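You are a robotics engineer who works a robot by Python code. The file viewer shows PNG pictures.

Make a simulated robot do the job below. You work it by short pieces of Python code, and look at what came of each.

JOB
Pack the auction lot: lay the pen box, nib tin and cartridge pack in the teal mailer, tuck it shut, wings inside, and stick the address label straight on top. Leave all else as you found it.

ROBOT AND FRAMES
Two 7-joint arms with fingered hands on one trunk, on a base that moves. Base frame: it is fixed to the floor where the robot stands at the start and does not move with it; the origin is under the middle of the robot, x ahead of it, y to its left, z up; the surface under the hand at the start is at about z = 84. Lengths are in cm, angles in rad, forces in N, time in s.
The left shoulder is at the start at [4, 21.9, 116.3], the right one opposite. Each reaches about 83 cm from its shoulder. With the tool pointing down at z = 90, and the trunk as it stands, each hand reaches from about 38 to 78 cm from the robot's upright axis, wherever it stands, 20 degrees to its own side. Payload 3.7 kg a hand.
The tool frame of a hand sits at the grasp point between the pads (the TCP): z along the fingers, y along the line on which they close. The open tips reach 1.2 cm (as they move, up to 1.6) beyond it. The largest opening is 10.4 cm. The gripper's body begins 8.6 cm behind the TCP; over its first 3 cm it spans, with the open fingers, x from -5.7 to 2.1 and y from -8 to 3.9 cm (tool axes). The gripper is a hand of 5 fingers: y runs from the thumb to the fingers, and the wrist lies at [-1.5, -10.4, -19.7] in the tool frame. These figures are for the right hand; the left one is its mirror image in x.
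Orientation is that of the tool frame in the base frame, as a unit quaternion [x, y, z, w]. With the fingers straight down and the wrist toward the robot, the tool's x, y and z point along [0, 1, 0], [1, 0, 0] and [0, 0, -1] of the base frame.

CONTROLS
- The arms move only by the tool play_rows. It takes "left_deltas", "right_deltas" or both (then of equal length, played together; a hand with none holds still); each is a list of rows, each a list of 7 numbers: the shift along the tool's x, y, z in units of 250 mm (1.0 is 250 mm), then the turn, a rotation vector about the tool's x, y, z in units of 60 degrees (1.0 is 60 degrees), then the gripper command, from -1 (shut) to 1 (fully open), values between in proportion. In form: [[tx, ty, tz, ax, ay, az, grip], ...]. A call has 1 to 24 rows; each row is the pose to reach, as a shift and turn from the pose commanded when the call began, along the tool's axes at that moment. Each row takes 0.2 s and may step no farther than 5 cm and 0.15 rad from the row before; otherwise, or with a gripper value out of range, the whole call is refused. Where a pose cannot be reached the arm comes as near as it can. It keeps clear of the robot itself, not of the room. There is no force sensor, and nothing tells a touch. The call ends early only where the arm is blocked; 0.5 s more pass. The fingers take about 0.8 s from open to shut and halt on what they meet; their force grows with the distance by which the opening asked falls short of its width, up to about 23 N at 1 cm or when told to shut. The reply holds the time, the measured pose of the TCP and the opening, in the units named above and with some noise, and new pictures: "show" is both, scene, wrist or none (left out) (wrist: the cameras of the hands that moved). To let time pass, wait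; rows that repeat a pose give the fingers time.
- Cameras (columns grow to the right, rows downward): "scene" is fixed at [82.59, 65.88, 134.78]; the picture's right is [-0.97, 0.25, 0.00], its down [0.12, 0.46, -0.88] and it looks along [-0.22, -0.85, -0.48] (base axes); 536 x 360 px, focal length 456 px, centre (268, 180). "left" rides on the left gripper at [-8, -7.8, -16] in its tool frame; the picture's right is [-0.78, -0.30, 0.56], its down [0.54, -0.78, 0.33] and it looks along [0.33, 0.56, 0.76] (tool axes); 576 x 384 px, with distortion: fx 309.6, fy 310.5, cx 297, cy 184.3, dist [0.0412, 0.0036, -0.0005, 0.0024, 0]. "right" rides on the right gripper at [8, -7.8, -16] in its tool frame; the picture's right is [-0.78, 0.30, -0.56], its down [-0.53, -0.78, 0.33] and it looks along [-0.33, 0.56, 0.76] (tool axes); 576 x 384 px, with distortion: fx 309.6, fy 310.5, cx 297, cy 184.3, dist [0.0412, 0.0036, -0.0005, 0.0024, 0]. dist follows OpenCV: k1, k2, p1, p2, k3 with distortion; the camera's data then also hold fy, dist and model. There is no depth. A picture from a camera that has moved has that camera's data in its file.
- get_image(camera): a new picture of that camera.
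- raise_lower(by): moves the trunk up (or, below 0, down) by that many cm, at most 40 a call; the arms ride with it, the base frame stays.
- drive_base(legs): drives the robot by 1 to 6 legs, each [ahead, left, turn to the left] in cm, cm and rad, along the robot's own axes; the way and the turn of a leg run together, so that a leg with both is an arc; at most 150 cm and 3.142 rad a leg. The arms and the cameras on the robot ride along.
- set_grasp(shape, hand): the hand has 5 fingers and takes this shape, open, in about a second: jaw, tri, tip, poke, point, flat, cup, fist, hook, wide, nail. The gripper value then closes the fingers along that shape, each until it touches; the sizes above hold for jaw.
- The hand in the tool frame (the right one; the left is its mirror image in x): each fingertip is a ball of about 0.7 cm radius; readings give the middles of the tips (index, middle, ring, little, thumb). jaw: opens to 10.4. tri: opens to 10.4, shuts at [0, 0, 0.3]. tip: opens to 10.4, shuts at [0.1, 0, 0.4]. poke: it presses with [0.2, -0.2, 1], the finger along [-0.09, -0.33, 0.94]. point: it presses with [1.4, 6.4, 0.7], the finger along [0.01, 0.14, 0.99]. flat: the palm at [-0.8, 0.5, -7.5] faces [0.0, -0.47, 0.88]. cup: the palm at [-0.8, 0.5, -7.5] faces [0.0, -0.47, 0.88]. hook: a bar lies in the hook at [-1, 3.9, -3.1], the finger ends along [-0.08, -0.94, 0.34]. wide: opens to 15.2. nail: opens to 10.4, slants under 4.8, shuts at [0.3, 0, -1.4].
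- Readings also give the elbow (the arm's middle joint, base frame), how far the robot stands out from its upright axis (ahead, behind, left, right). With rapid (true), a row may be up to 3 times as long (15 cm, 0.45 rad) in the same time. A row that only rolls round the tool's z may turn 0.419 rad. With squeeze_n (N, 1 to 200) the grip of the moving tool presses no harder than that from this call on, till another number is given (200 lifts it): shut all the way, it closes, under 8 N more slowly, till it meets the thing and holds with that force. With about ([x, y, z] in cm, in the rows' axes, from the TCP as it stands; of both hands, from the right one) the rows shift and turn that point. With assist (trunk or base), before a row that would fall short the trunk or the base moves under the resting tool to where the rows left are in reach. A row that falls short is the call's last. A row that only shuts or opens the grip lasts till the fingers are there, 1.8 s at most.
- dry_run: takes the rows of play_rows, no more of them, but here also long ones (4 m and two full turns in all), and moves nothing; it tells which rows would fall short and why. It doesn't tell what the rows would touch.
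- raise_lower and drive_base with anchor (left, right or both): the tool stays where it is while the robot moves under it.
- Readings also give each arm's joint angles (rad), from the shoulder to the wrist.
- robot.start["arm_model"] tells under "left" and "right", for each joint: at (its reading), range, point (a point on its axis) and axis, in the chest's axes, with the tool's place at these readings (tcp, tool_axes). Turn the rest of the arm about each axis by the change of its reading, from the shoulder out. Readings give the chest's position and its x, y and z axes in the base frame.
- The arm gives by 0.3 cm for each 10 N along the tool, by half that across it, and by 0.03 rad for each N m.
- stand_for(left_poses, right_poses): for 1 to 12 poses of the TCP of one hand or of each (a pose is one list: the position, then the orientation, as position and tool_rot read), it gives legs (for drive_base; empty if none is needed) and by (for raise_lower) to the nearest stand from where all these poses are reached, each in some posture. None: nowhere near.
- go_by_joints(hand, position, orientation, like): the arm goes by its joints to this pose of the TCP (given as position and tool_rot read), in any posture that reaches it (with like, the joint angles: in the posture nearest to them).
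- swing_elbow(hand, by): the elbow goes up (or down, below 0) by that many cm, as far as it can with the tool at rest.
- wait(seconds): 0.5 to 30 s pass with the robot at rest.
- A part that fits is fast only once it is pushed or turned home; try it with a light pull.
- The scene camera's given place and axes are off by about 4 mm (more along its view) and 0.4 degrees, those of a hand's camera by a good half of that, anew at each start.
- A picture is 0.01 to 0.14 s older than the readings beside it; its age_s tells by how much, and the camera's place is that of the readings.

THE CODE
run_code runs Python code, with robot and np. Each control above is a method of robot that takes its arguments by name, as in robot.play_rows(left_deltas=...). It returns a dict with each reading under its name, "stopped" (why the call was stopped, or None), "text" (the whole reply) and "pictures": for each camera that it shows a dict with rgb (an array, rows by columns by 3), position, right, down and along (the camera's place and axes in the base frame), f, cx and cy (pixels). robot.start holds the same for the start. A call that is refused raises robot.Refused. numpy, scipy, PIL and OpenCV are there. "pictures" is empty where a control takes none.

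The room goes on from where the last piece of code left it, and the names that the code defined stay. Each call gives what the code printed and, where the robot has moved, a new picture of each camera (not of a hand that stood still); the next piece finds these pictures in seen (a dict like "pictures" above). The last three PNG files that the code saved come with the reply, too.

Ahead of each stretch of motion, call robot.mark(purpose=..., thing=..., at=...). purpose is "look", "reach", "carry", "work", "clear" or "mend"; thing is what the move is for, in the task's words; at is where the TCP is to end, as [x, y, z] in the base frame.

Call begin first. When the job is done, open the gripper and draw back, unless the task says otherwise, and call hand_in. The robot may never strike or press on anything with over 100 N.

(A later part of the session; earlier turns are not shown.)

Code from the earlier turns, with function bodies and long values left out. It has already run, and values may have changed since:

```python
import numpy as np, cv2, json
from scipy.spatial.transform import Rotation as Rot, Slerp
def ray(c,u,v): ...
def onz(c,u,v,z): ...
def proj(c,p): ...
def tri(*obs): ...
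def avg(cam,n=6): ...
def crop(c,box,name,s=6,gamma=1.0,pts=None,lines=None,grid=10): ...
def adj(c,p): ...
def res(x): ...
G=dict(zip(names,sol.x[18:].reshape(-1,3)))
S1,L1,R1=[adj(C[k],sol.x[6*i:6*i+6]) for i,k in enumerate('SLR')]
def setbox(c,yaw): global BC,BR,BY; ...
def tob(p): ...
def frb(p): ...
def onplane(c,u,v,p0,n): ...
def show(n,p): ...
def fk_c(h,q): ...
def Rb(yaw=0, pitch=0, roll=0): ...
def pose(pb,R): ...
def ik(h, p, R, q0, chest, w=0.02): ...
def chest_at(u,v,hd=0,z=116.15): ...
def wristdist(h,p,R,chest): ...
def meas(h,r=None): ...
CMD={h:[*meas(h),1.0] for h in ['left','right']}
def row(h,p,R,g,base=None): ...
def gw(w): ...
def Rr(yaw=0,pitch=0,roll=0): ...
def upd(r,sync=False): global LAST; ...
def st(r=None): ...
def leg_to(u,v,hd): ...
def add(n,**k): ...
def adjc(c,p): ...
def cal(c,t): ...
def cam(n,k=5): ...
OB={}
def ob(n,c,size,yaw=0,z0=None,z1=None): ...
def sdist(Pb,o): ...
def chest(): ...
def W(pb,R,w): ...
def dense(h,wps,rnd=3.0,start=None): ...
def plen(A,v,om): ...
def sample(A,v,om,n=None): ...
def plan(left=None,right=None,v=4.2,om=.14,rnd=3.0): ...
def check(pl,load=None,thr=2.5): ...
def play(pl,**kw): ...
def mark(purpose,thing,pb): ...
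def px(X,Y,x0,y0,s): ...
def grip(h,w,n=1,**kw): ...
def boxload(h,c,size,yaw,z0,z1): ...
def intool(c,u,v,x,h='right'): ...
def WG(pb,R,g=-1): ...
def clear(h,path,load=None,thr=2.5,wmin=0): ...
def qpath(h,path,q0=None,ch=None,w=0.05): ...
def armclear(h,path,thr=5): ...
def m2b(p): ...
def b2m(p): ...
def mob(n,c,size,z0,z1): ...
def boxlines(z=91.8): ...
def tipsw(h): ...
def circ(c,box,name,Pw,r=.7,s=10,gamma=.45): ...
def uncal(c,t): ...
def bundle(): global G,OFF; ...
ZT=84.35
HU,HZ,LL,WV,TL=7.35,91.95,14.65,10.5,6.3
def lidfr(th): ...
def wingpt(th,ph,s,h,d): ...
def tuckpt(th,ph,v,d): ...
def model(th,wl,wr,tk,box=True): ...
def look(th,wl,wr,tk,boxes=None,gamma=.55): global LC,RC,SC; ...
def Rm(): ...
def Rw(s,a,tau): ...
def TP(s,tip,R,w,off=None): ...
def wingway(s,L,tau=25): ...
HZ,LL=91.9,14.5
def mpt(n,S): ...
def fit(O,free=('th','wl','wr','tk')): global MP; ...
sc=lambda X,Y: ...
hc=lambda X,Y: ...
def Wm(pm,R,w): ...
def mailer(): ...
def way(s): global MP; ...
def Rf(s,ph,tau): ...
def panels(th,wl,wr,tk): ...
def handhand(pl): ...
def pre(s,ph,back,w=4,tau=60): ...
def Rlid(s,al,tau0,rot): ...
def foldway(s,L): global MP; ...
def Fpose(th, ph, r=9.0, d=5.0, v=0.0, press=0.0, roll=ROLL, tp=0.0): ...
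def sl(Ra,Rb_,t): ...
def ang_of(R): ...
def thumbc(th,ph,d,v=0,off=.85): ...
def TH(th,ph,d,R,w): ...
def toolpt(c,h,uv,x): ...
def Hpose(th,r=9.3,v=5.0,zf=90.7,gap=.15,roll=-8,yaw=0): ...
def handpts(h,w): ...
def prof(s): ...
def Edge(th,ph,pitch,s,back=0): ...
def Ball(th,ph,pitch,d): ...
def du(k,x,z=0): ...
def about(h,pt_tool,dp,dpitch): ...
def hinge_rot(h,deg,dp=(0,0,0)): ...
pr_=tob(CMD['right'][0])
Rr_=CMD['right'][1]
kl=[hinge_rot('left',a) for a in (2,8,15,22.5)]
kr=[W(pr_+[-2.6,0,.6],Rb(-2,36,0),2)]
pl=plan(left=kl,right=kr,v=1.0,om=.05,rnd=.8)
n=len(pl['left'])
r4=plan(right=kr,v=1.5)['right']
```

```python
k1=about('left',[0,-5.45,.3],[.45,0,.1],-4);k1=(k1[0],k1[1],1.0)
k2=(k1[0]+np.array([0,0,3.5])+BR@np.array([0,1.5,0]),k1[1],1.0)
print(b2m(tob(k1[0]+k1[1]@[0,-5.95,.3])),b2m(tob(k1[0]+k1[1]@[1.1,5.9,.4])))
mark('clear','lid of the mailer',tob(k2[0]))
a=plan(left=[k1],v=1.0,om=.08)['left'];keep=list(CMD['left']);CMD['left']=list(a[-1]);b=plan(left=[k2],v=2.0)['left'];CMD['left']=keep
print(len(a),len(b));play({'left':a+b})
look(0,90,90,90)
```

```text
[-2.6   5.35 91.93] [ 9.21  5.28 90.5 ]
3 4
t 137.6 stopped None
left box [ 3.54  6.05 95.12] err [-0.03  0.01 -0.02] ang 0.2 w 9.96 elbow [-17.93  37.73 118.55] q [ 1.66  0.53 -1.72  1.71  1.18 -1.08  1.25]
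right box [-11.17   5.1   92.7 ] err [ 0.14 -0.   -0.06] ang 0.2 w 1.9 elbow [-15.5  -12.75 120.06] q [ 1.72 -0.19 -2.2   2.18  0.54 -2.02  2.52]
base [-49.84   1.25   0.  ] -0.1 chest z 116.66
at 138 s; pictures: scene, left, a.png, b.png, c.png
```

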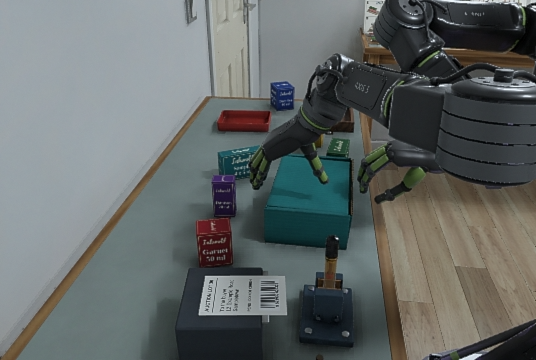

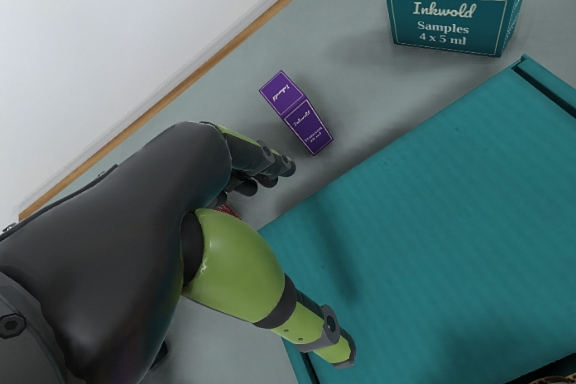

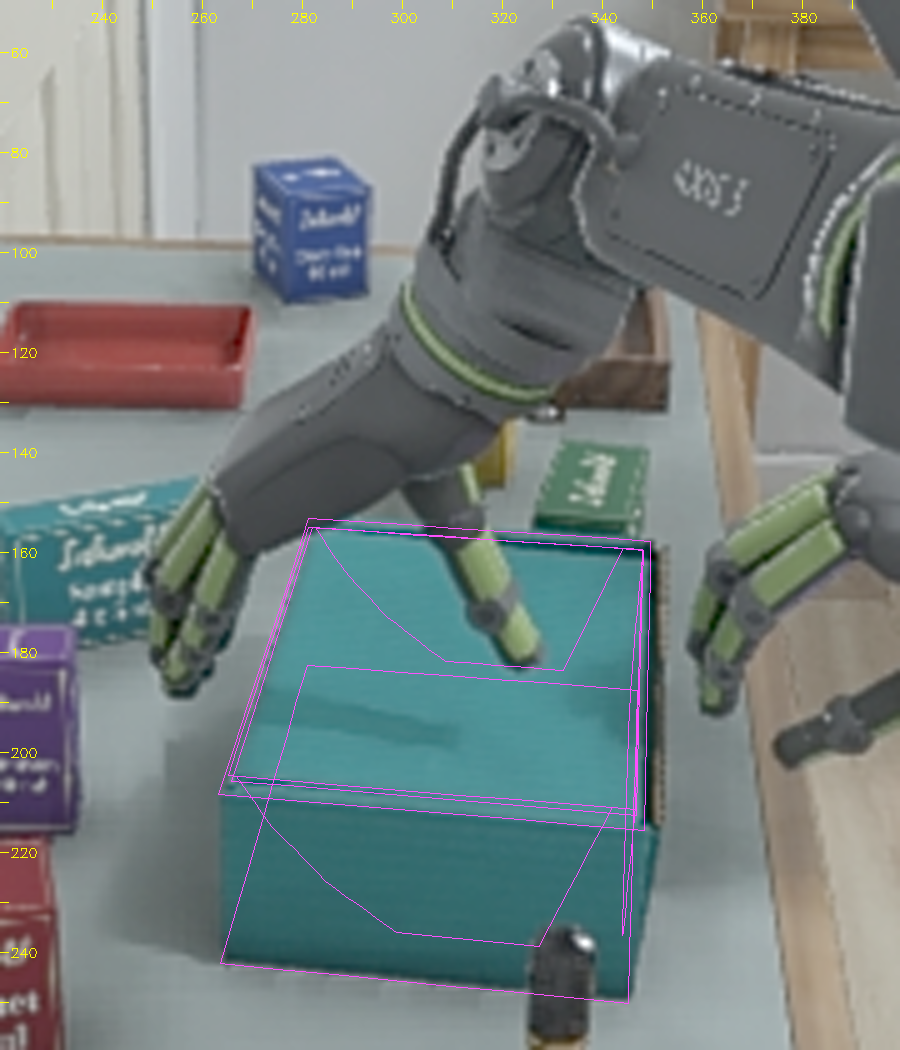

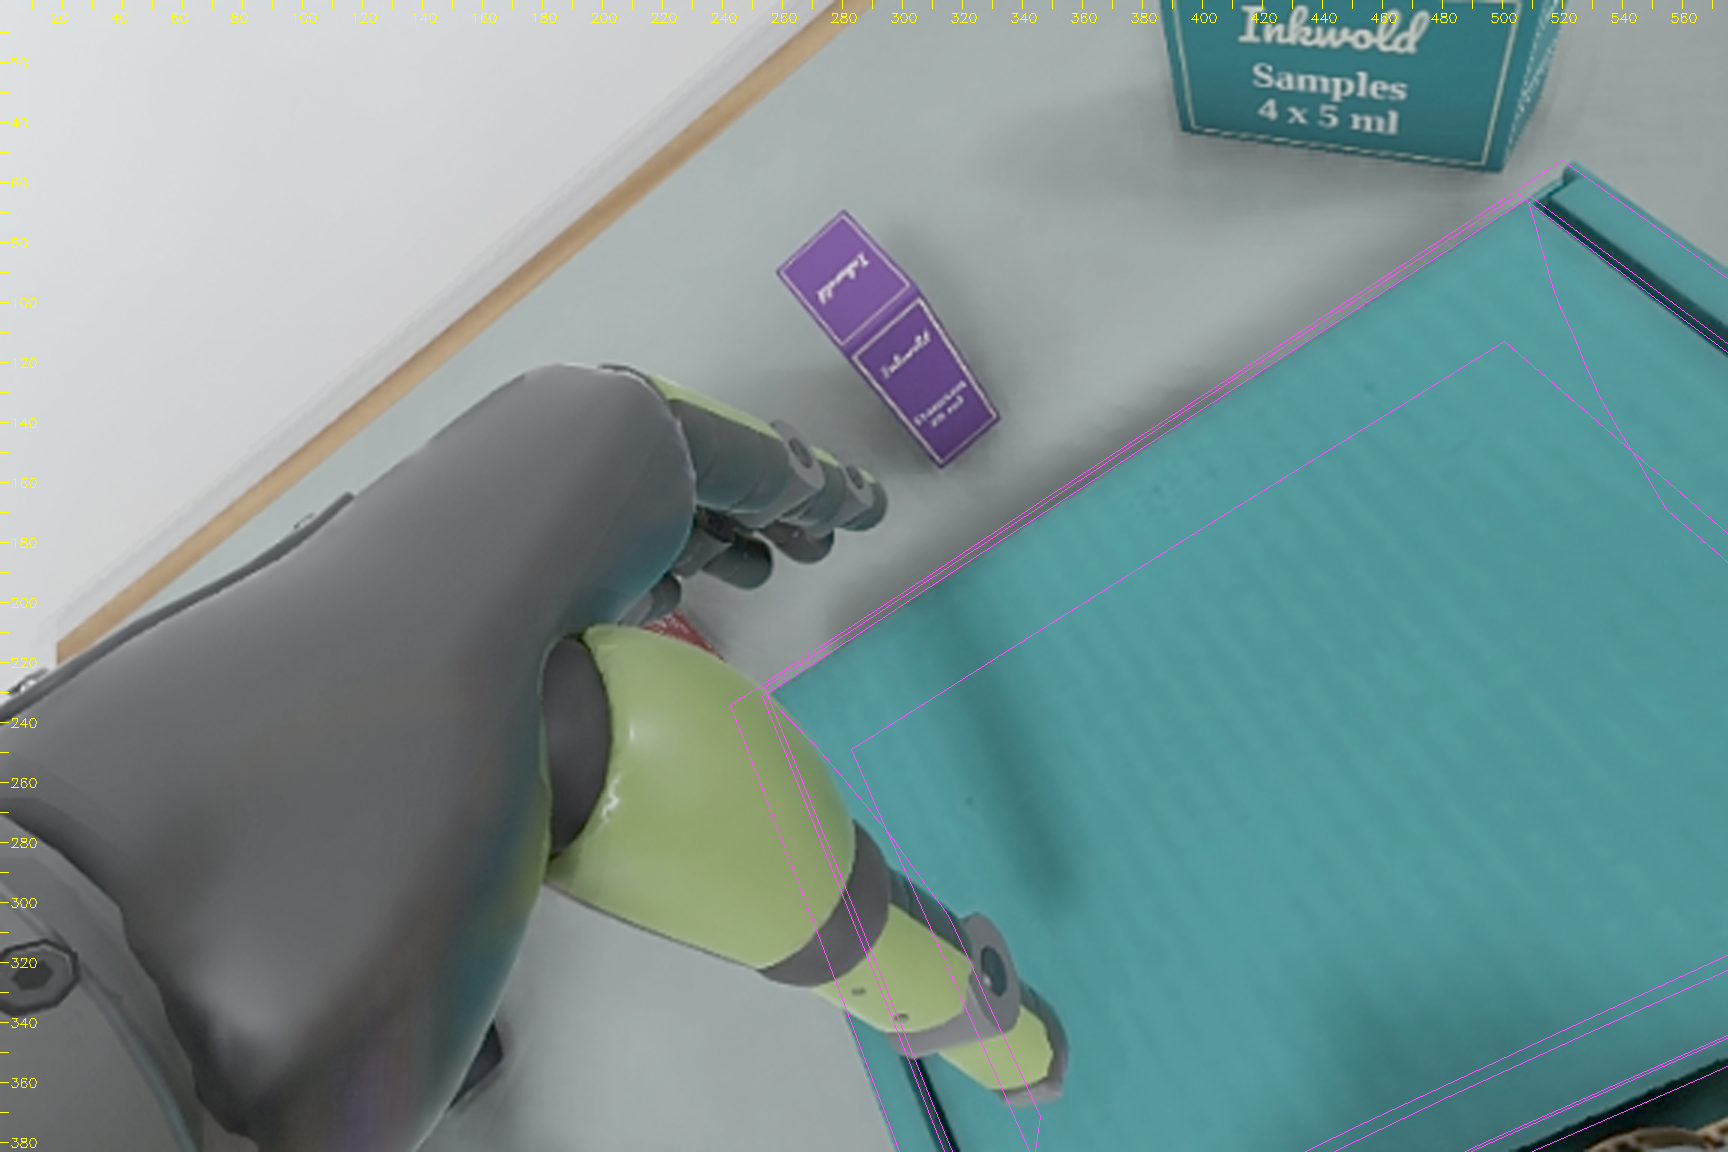

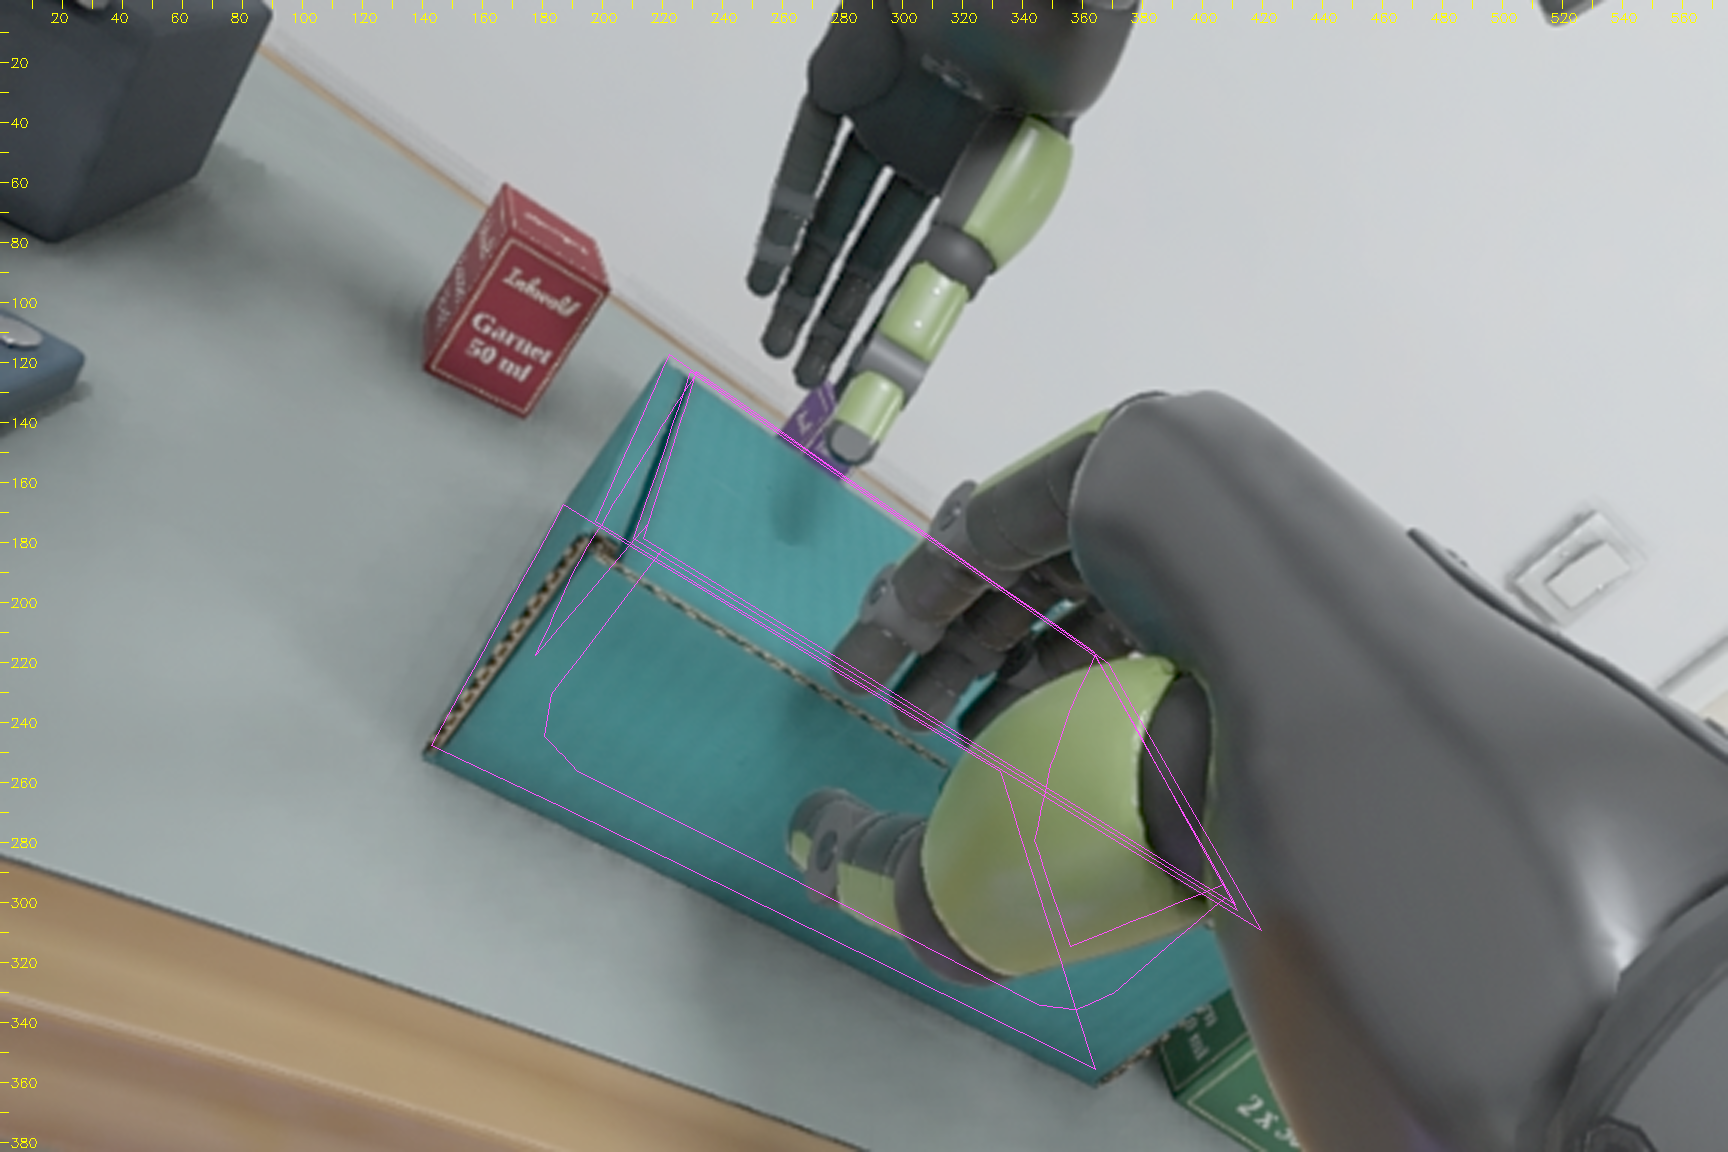

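```python
SC,LC,RC=cam('scene',12),cam('left',8),cam('right',8)
crop(SC,(315,145,370,255),'a.png',s=12,gamma=.5)
crop(LC,(440,300,576,384),'b.png',s=10,gamma=.45)
crop(RC,(130,110,330,270),'c.png',s=8,gamma=.5)
```

```text
at 138 s; pictures: a.png, b.png, c.png
```

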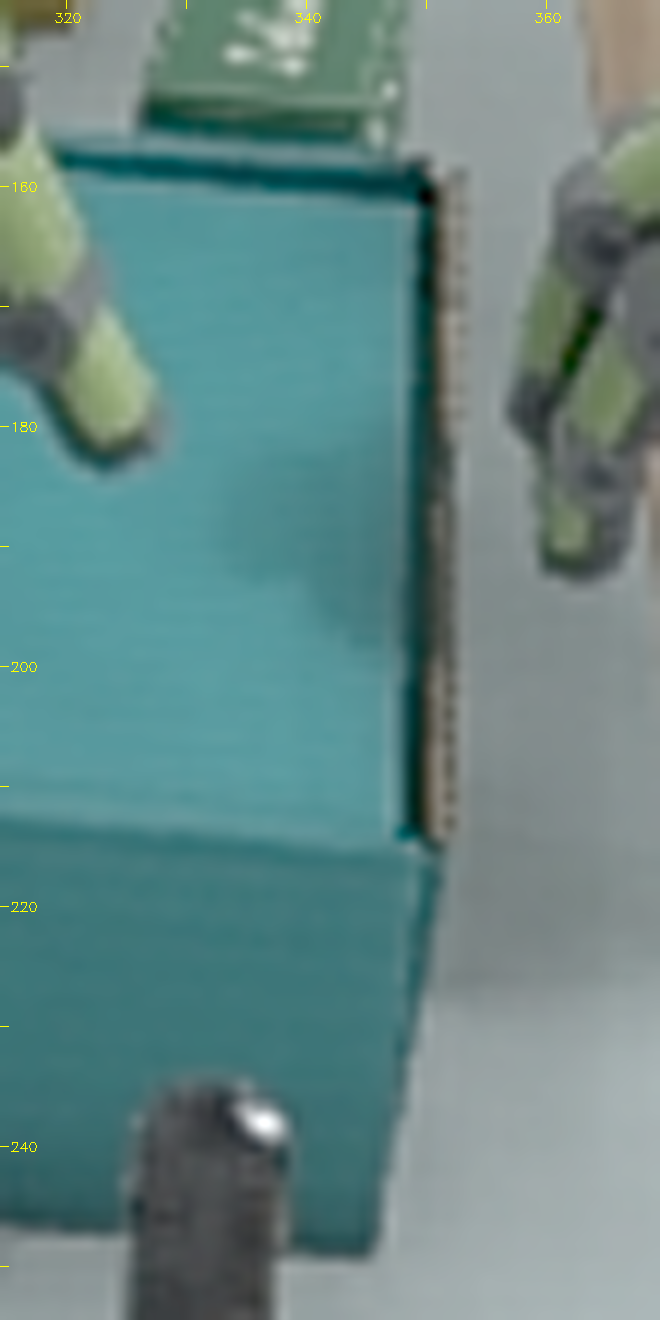

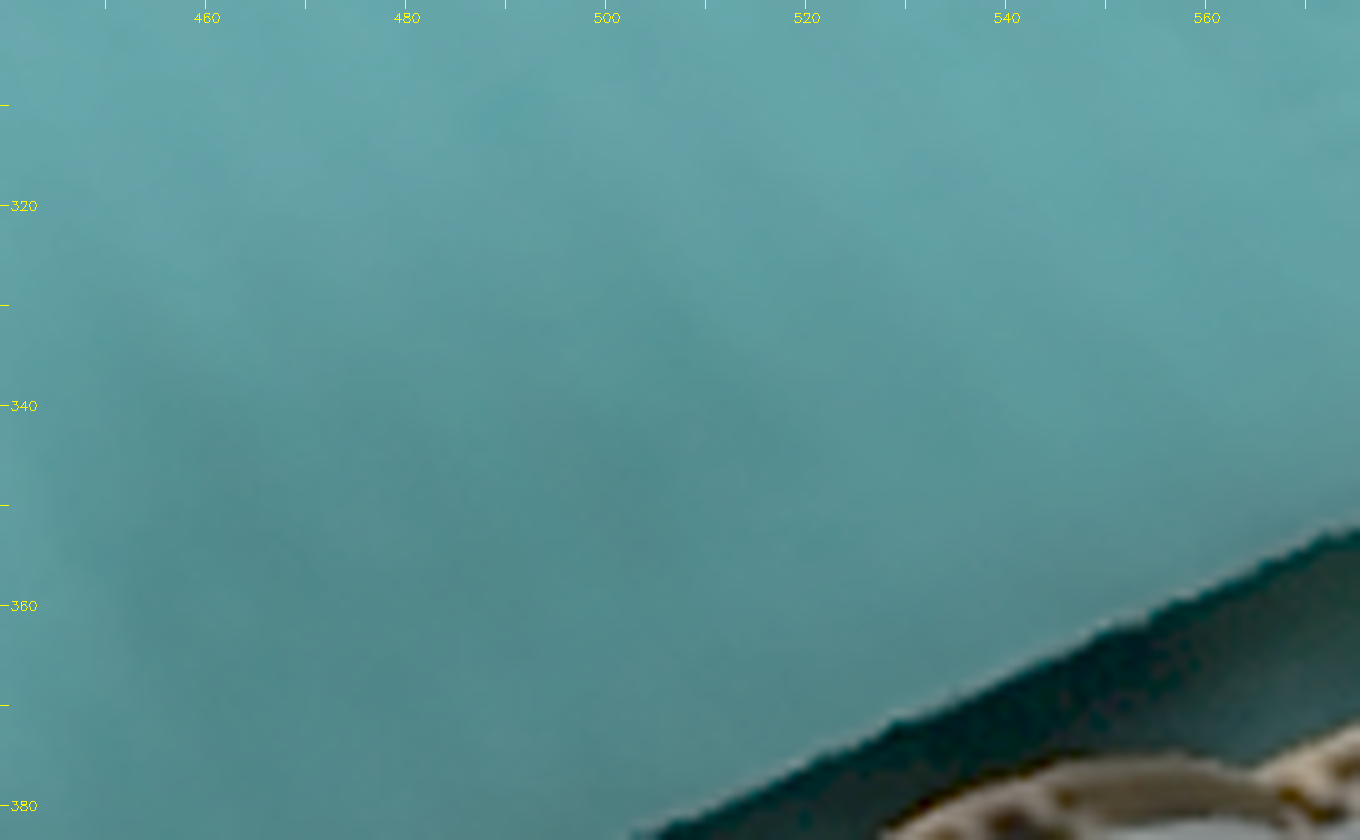

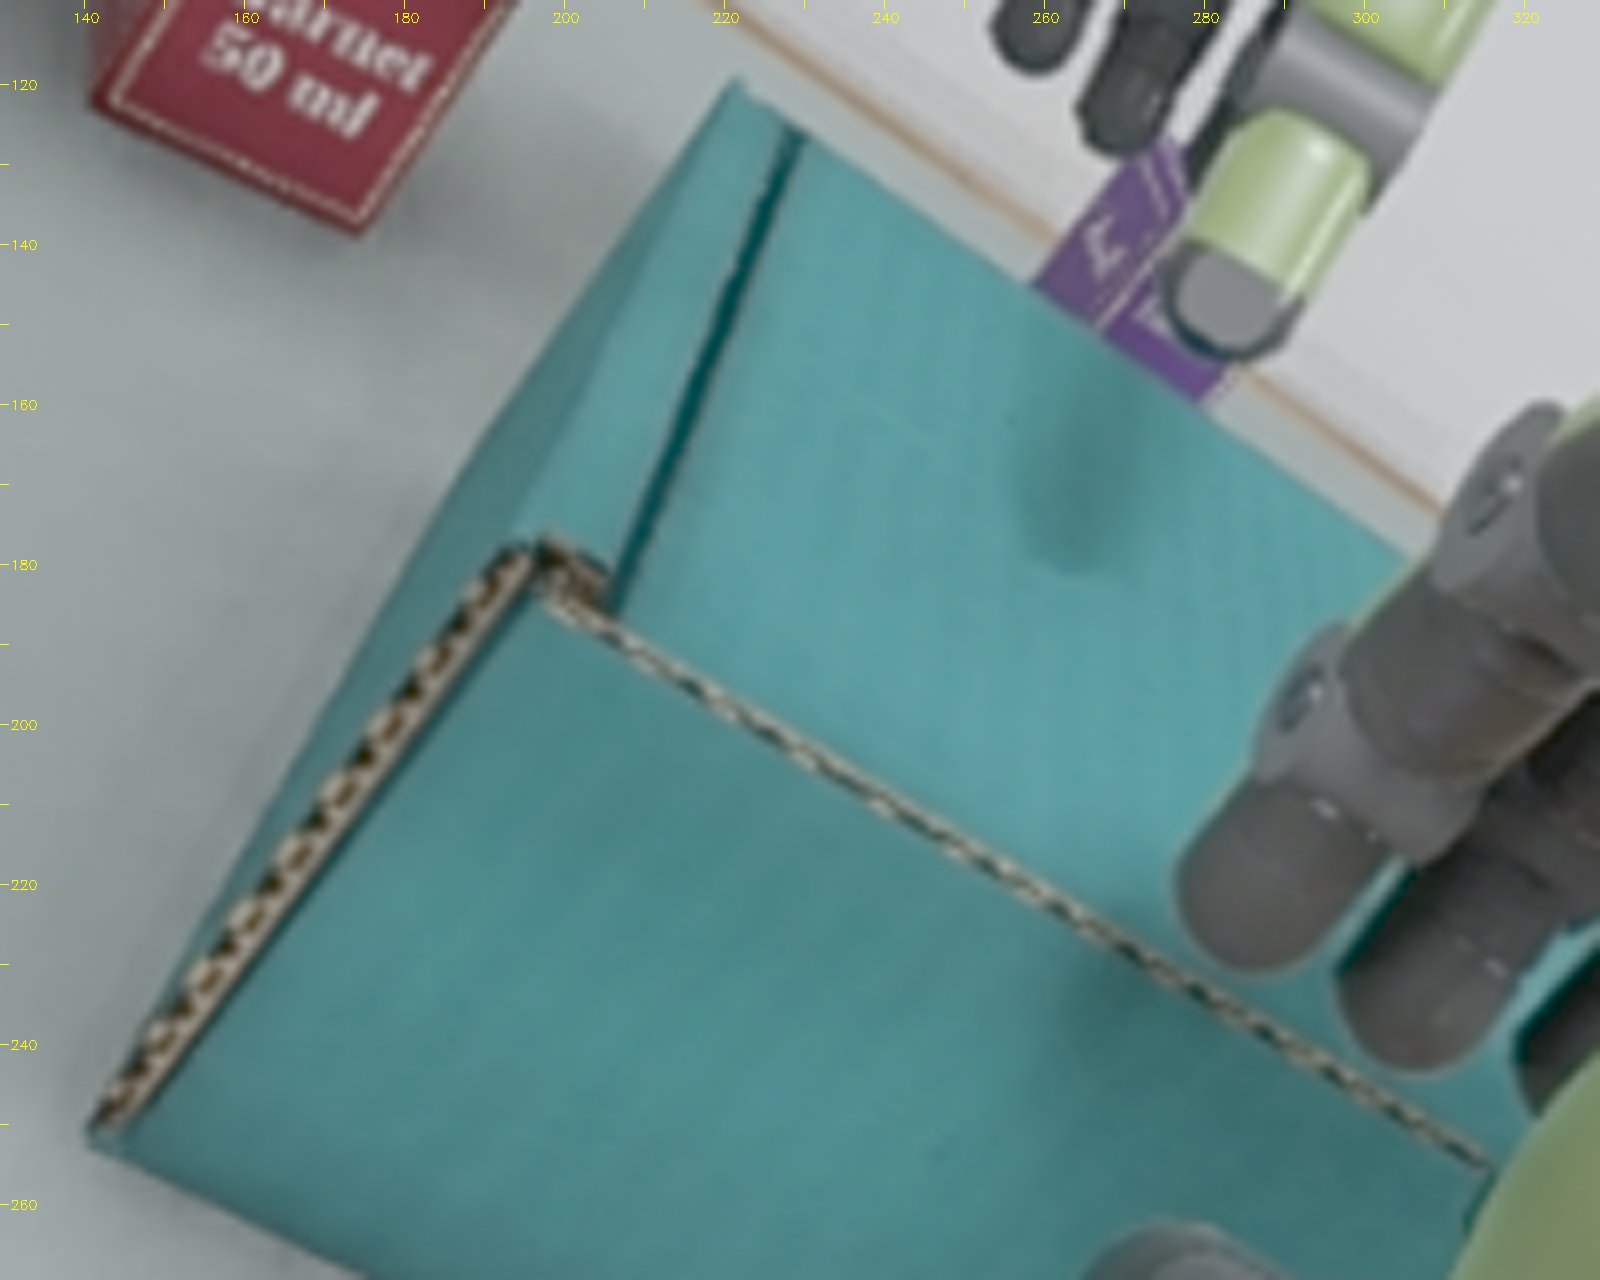

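```python
print({k:tob(G[k]).round(2).tolist() for k in ['lab_fb','lab_ff','lab_nf','disp_fb','disp_ff']})
crop(SC,(170,225,400,360),'a.png',s=7,gamma=.6,pts=[G[k] for k in ['lab_fb','lab_ff','lab_nf','disp_fb','disp_ff']])
for k in ['disp','vise','visebase','pen','tap','garnet']: print(k,OB[k][0],OB[k][1]*2,np.degrees(np.arctan2(OB[k][2][1,0],OB[k][2][0,0])).round(1))
for nm in ['L0','L1','L2','L4','L5','L6','L7']:
    c=globals().get(nm)
    if isinstance(c,dict) and 'position' in c: print(nm,tob(c['position']),(np.array(c['along'])@BR).round(2),proj(c,[G['lab_ff'],G['lab_nf']]).round())
```

```text
{'lab_fb': [13.59, 30.26, 91.89], 'lab_ff': [2.21, 28.6, 91.75], 'lab_nf': [1.12, 36.19, 91.76], 'disp_fb': [16.38, 28.67, 91.71], 'disp_ff': [5.84, 27.1, 91.68]}
disp [10.5 33.6 87.9] [10.8 11.7  7.4] 7.6
vise [-4.   28.4  86.75] [4.6 6.5 5.1] 0.0
visebase [-4.   28.4  84.95] [ 7.6 11.   1.5] 0.0
pen [-4.  28.3 91.6] [ 1.5  1.5 14.8] 0.0
tap [-5.   42.5  88.17] [5.   6.   7.65] 0.0
garnet [16.   16.5  88.95] [6.2 4.8 9.5] 14.0
L0 [-10.06  10.84 125.76] [ 0.38  0.52 -0.76] [[332. 210.]
 [284. 226.]]
L1 [-10.12  10.83 125.72] [ 0.38  0.52 -0.76] [[331. 208.]
 [283. 224.]]
L2 [ 16.07   5.02 125.86] [ 0.56  0.33 -0.76] [[362. 632.]
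 [292. 665.]]
L4 [ 16.87  26.72 118.71] [ 0.63 -0.32 -0.7 ] [[2117.  534.]
 [8437. 3637.]]
L5 [ 18.92  27.21 104.85] [ 0.61 -0.33 -0.72] [[-1687599.  -127654.]
 [   -7245.    -2788.]]
L6 [ 19.49  27.86 100.97] [ 0.59 -0.35 -0.73] [[-7488.   137.]
 [-1172.  -339.]]
L7 [-10.98  11.99 107.18] [ 0.39 -0.55 -0.74] [[   675.   2223.]
 [ 52128. 208633.]]
at 138 s; pictures: a.png
```

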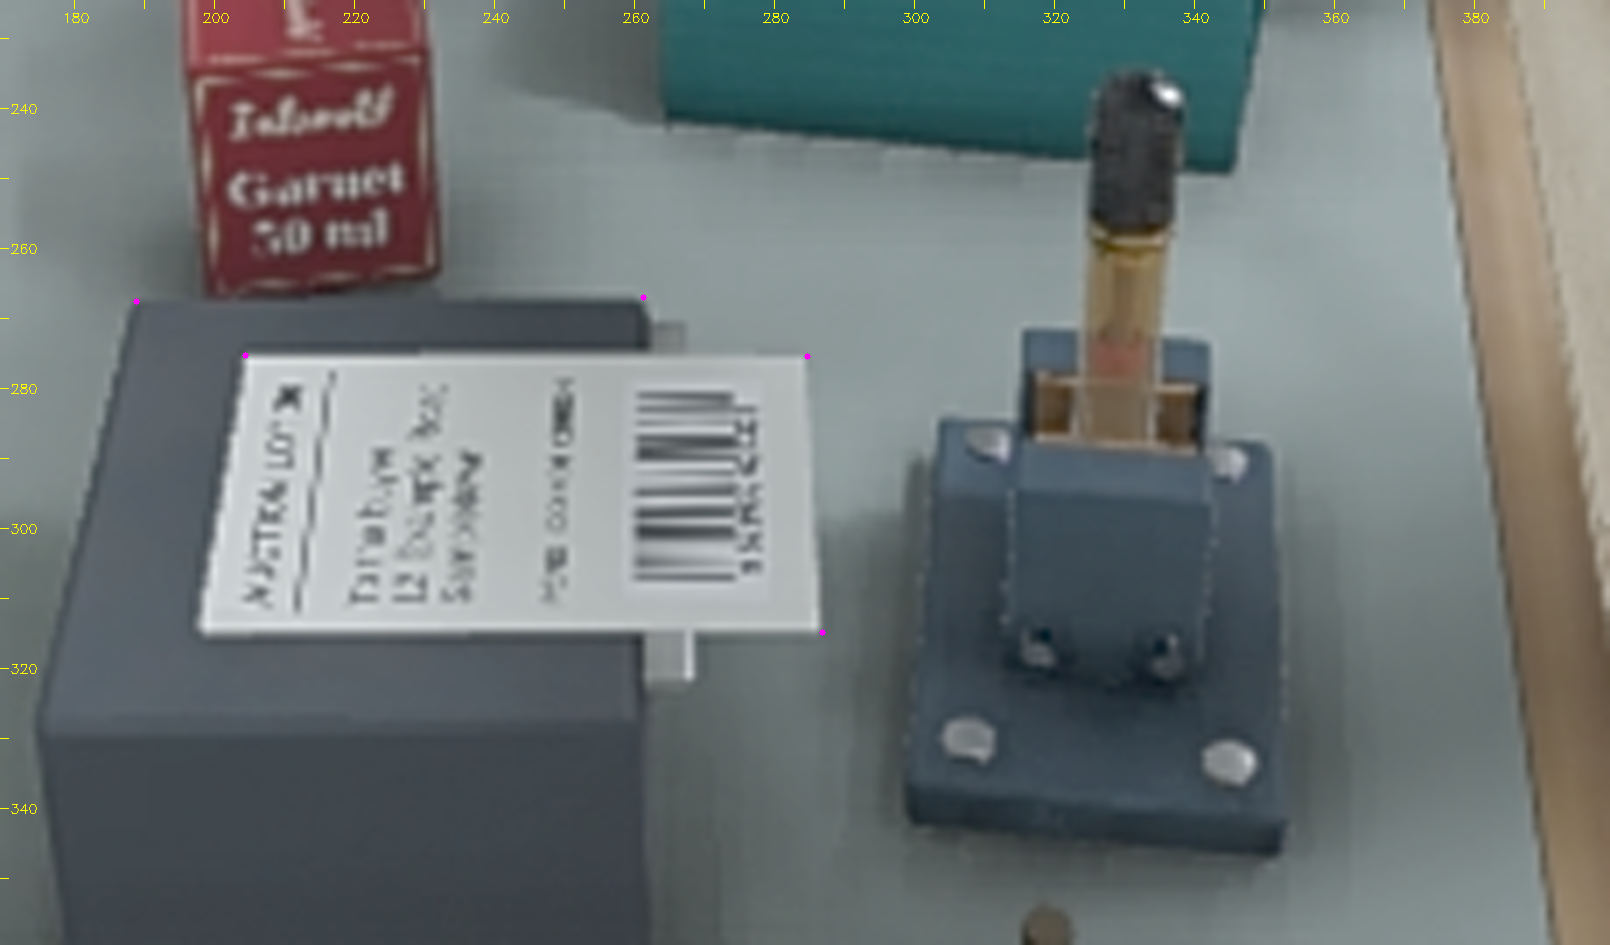

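```python
crop(L1,(180,130,450,340),'a.png',s=6,gamma=.6)
crop(seen['scene'],(0,0,536,360),'b.png',s=3,gamma=.7)
```

```text
at 138 s; pictures: a.png, b.png
```

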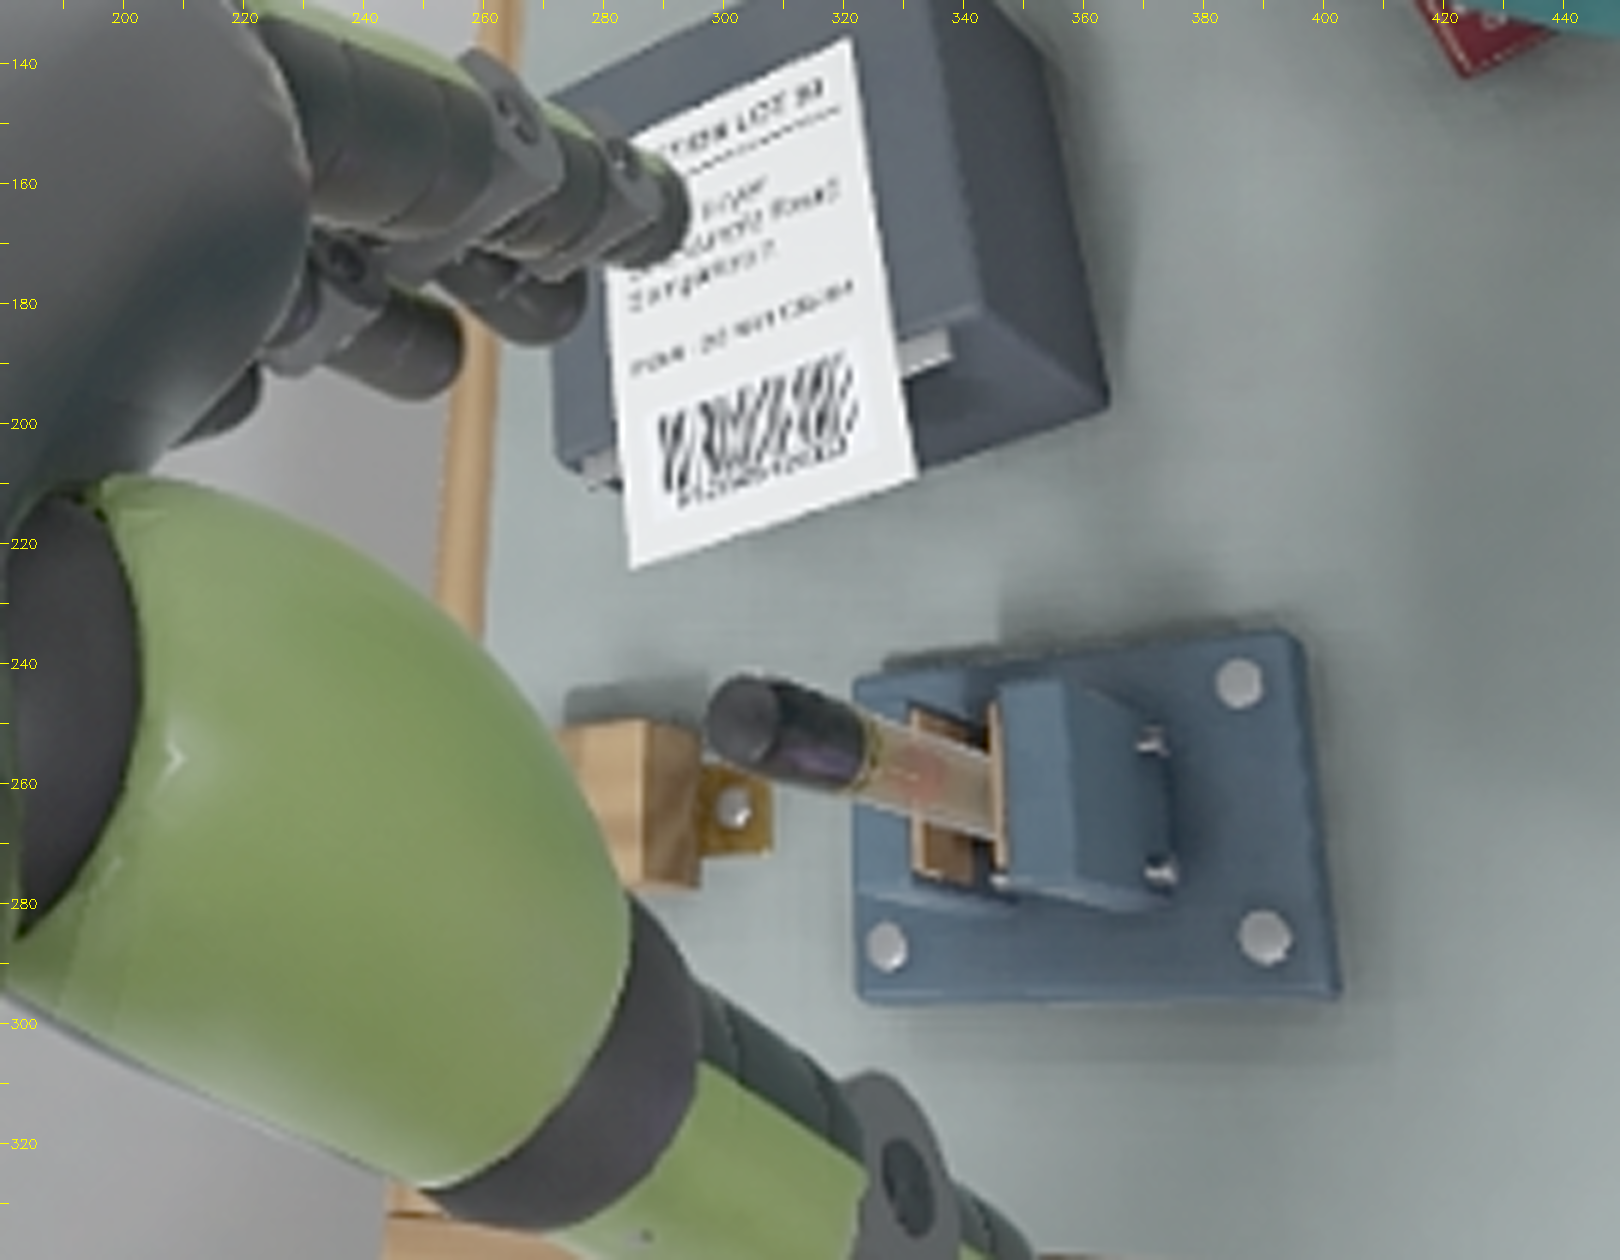

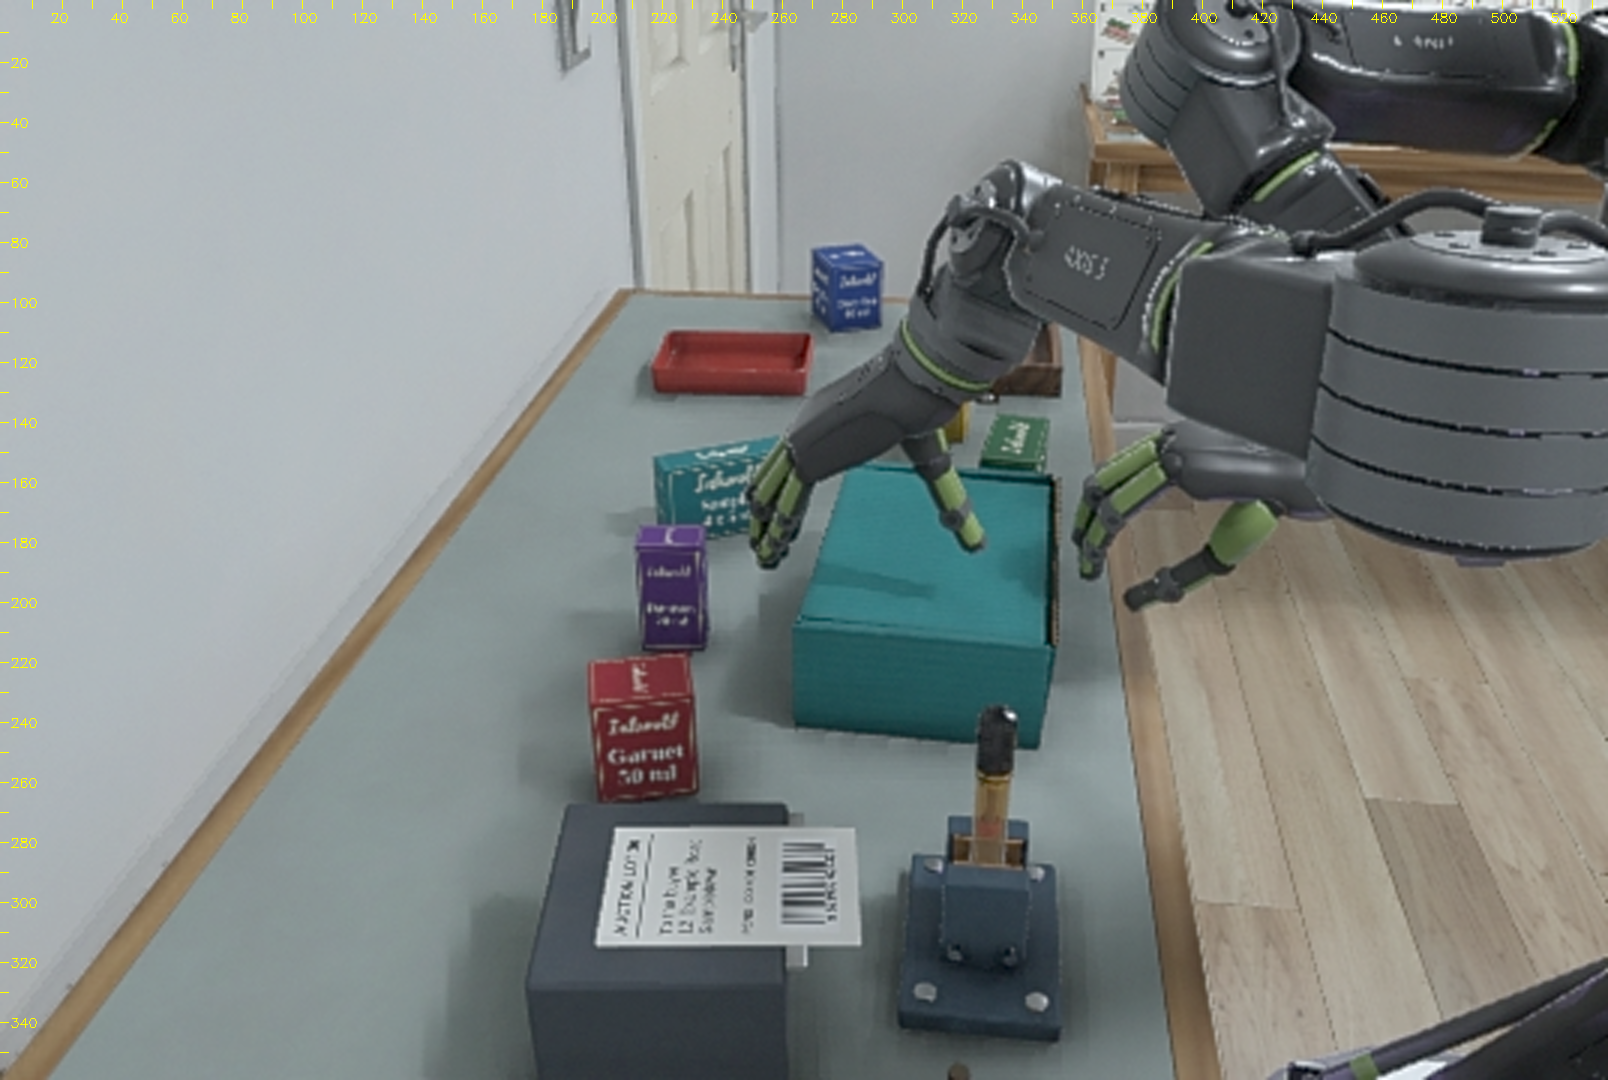

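```python
print([tob(onz(L1,*uv,ZT)).round(1).tolist() for uv in [(296,251),(296,277),(308,257),(308,271)]],[tob(onz(L1,*uv,87.5)).round(1).tolist() for uv in [(287,250),(287,277)]])
print('bar',[tob(onz(SC,*uv,91.5)).round(2).tolist() for uv in [(267.2,271),(268.6,322)]])
mailer()
for n in ['lid','tuck','wingL','wingR']: OB.pop(n,None)
mob('lid',(0,0),(15,22),ZT,91.8)
ob('label',(7.35,33.2),(11.5,7.65),8.2,91.7,91.8);ob('bar',(4.65,32.75),(.8,9.6),8.2,91.0,91.7)
RG=Rb(-3,65,0);PG=np.array([2.75,34.0,91.75]);pG=PG+.42*(BR.T@RG[:,1])
pPre=pG+[-2.9,.15,.1]
wl=[W([5,17,101],Rb(-6,10,-8),7),W([4.5,30,102],Rb(-4,32,-2),4),W([.6,34.3,98],Rb(-3,58,0),3),W(pPre,RG,3)]
RP=Rb(25,-4,14)
wr=[W([-9.5,2,97.5],Rb(0,26,2),2),W([-3,-8,99.5],Rb(12,10,8),1),W([3,-14,99.5],RP,.6)]
pl=plan(left=wl,right=wr,rnd=2.0);check(pl,thr=3);handhand(pl)
for h in pl: armclear(h,pl[h]);Q=qpath(h,pl[h]);print(Q[:,8].min(),Q[:,5].round(1))
clear('left',[W(pG,RG,3)],None,3);clear('left',[W(pG,RG,0)],None,3)
```

```text
[[-1.2, 39.0, 84.4], [-5.2, 38.8, 84.4], [-2.3, 36.7, 84.4], [-4.4, 36.7, 84.4]] [[-1.6, 38.5, 87.5], [-5.5, 38.3, 87.5]]
bar [[4.89, 27.69, 91.5], [3.33, 37.48, 91.5]]
rows 13
left clear {'pen': (2.3, 8), 'label': (1.2, 11), 'vise': (1.6, 12), 'bar': (2.7, 12)}
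right clear {'front': (2.5, 0), 'lid': (2.5, 0)}
every row is in reach
left 
hand-hand (np.float64(6.6), 0)
left arm {'table': (4.6, 12)} ikerr 0.0 elbow end [-37.06  53.38 110.18] q [ 1.01  1.27 -1.87  1.96 -1.22 -1.19  2.45]
31.520768920506413 [-1.1 -1.  -1.  -1.  -0.9 -0.9 -0.8 -0.7 -0.8 -0.8 -1.  -1.1 -1.2]
right arm {} ikerr 0.0 elbow end [-24.52 -41.77 125.91] q [ 2.02  0.8  -2.14  1.69  1.87 -0.69  0.41]
27.17739956103936 [-2.  -1.9 -1.7 -1.5 -1.3 -1.1 -1.  -0.8 -0.6 -0.5 -0.6 -0.7 -0.7]
left clear {'disp': (1.7, 0), 'vise': (1.4, 0), 'pen': (3.0, 0), 'tap': (1.8, 0), 'label': (0.9, 0), 'bar': (1.3, 0)}
left clear {'disp': (0.8, 0), 'vise': (1.7, 0), 'pen': (3.0, 0), 'tap': (1.8, 0), 'label': (-0.4, 0), 'bar': (0.2, 0)}
at 138 s; pictures: scene
```

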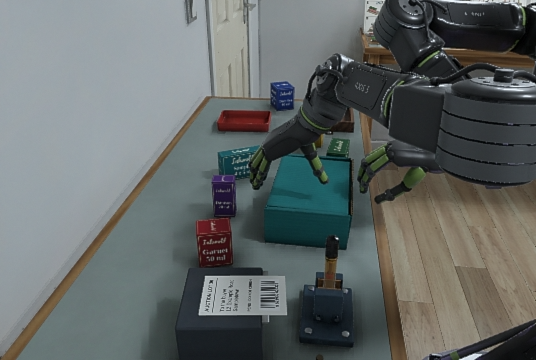

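```python
ob('block',(-3.4,43),(4.4,9),0,ZT,88)
pl=plan(left=wl,right=wr,rnd=2.0,v=3.6);check(pl,thr=2)
mark('reach','address label',pG);play(pl)
SC,LC,RC=cam('scene'),cam('left'),cam('right')
LABP=[G['lab_fb'],G['lab_ff'],G['lab_nf'],G['lab_nf']+G['lab_fb']-G['lab_ff']]
crop(LC,(0,0,576,384),'a.png',s=3,gamma=.7,lines=[(LABP[i],LABP[(i+1)%4]) for i in range(4)])
crop(SC,(170,200,420,360),'b.png',s=6,gamma=.6)
print(np.array([tob(x) for x in tipsw('left')]))
```

```text
rows 14
left clear {'label': (1.3, 12), 'vise': (1.6, 13)}
right clear {}
every row is in reach
left 
t 141.0 stopped None
left box [-0.01 34.24 92.23] err [-0.04  0.1  -0.  ] ang 0.1 w 3.08 elbow [-37.41  53.38 110.26] q [ 0.95  1.28 -1.81  1.96 -1.23 -1.18  2.45]
right box [  2.99 -13.92  99.63] err [-0.01  0.08  0.13] ang 0.3 w 0.62 elbow [-24.35 -42.45 125.18] q [ 1.99  0.81 -2.09  1.7   1.82 -0.72  0.45]
base [-49.84   1.25   0.  ] -0.1 chest z 116.71
[[ 1.23 33.59 94.08]
 [ 1.36 35.27 94.08]
 [ 1.15 36.86 94.24]
 [ 0.14 38.46 95.06]
 [-0.73 34.25 89.95]]
at 141 s; pictures: scene, right, left, a.png, b.png
```

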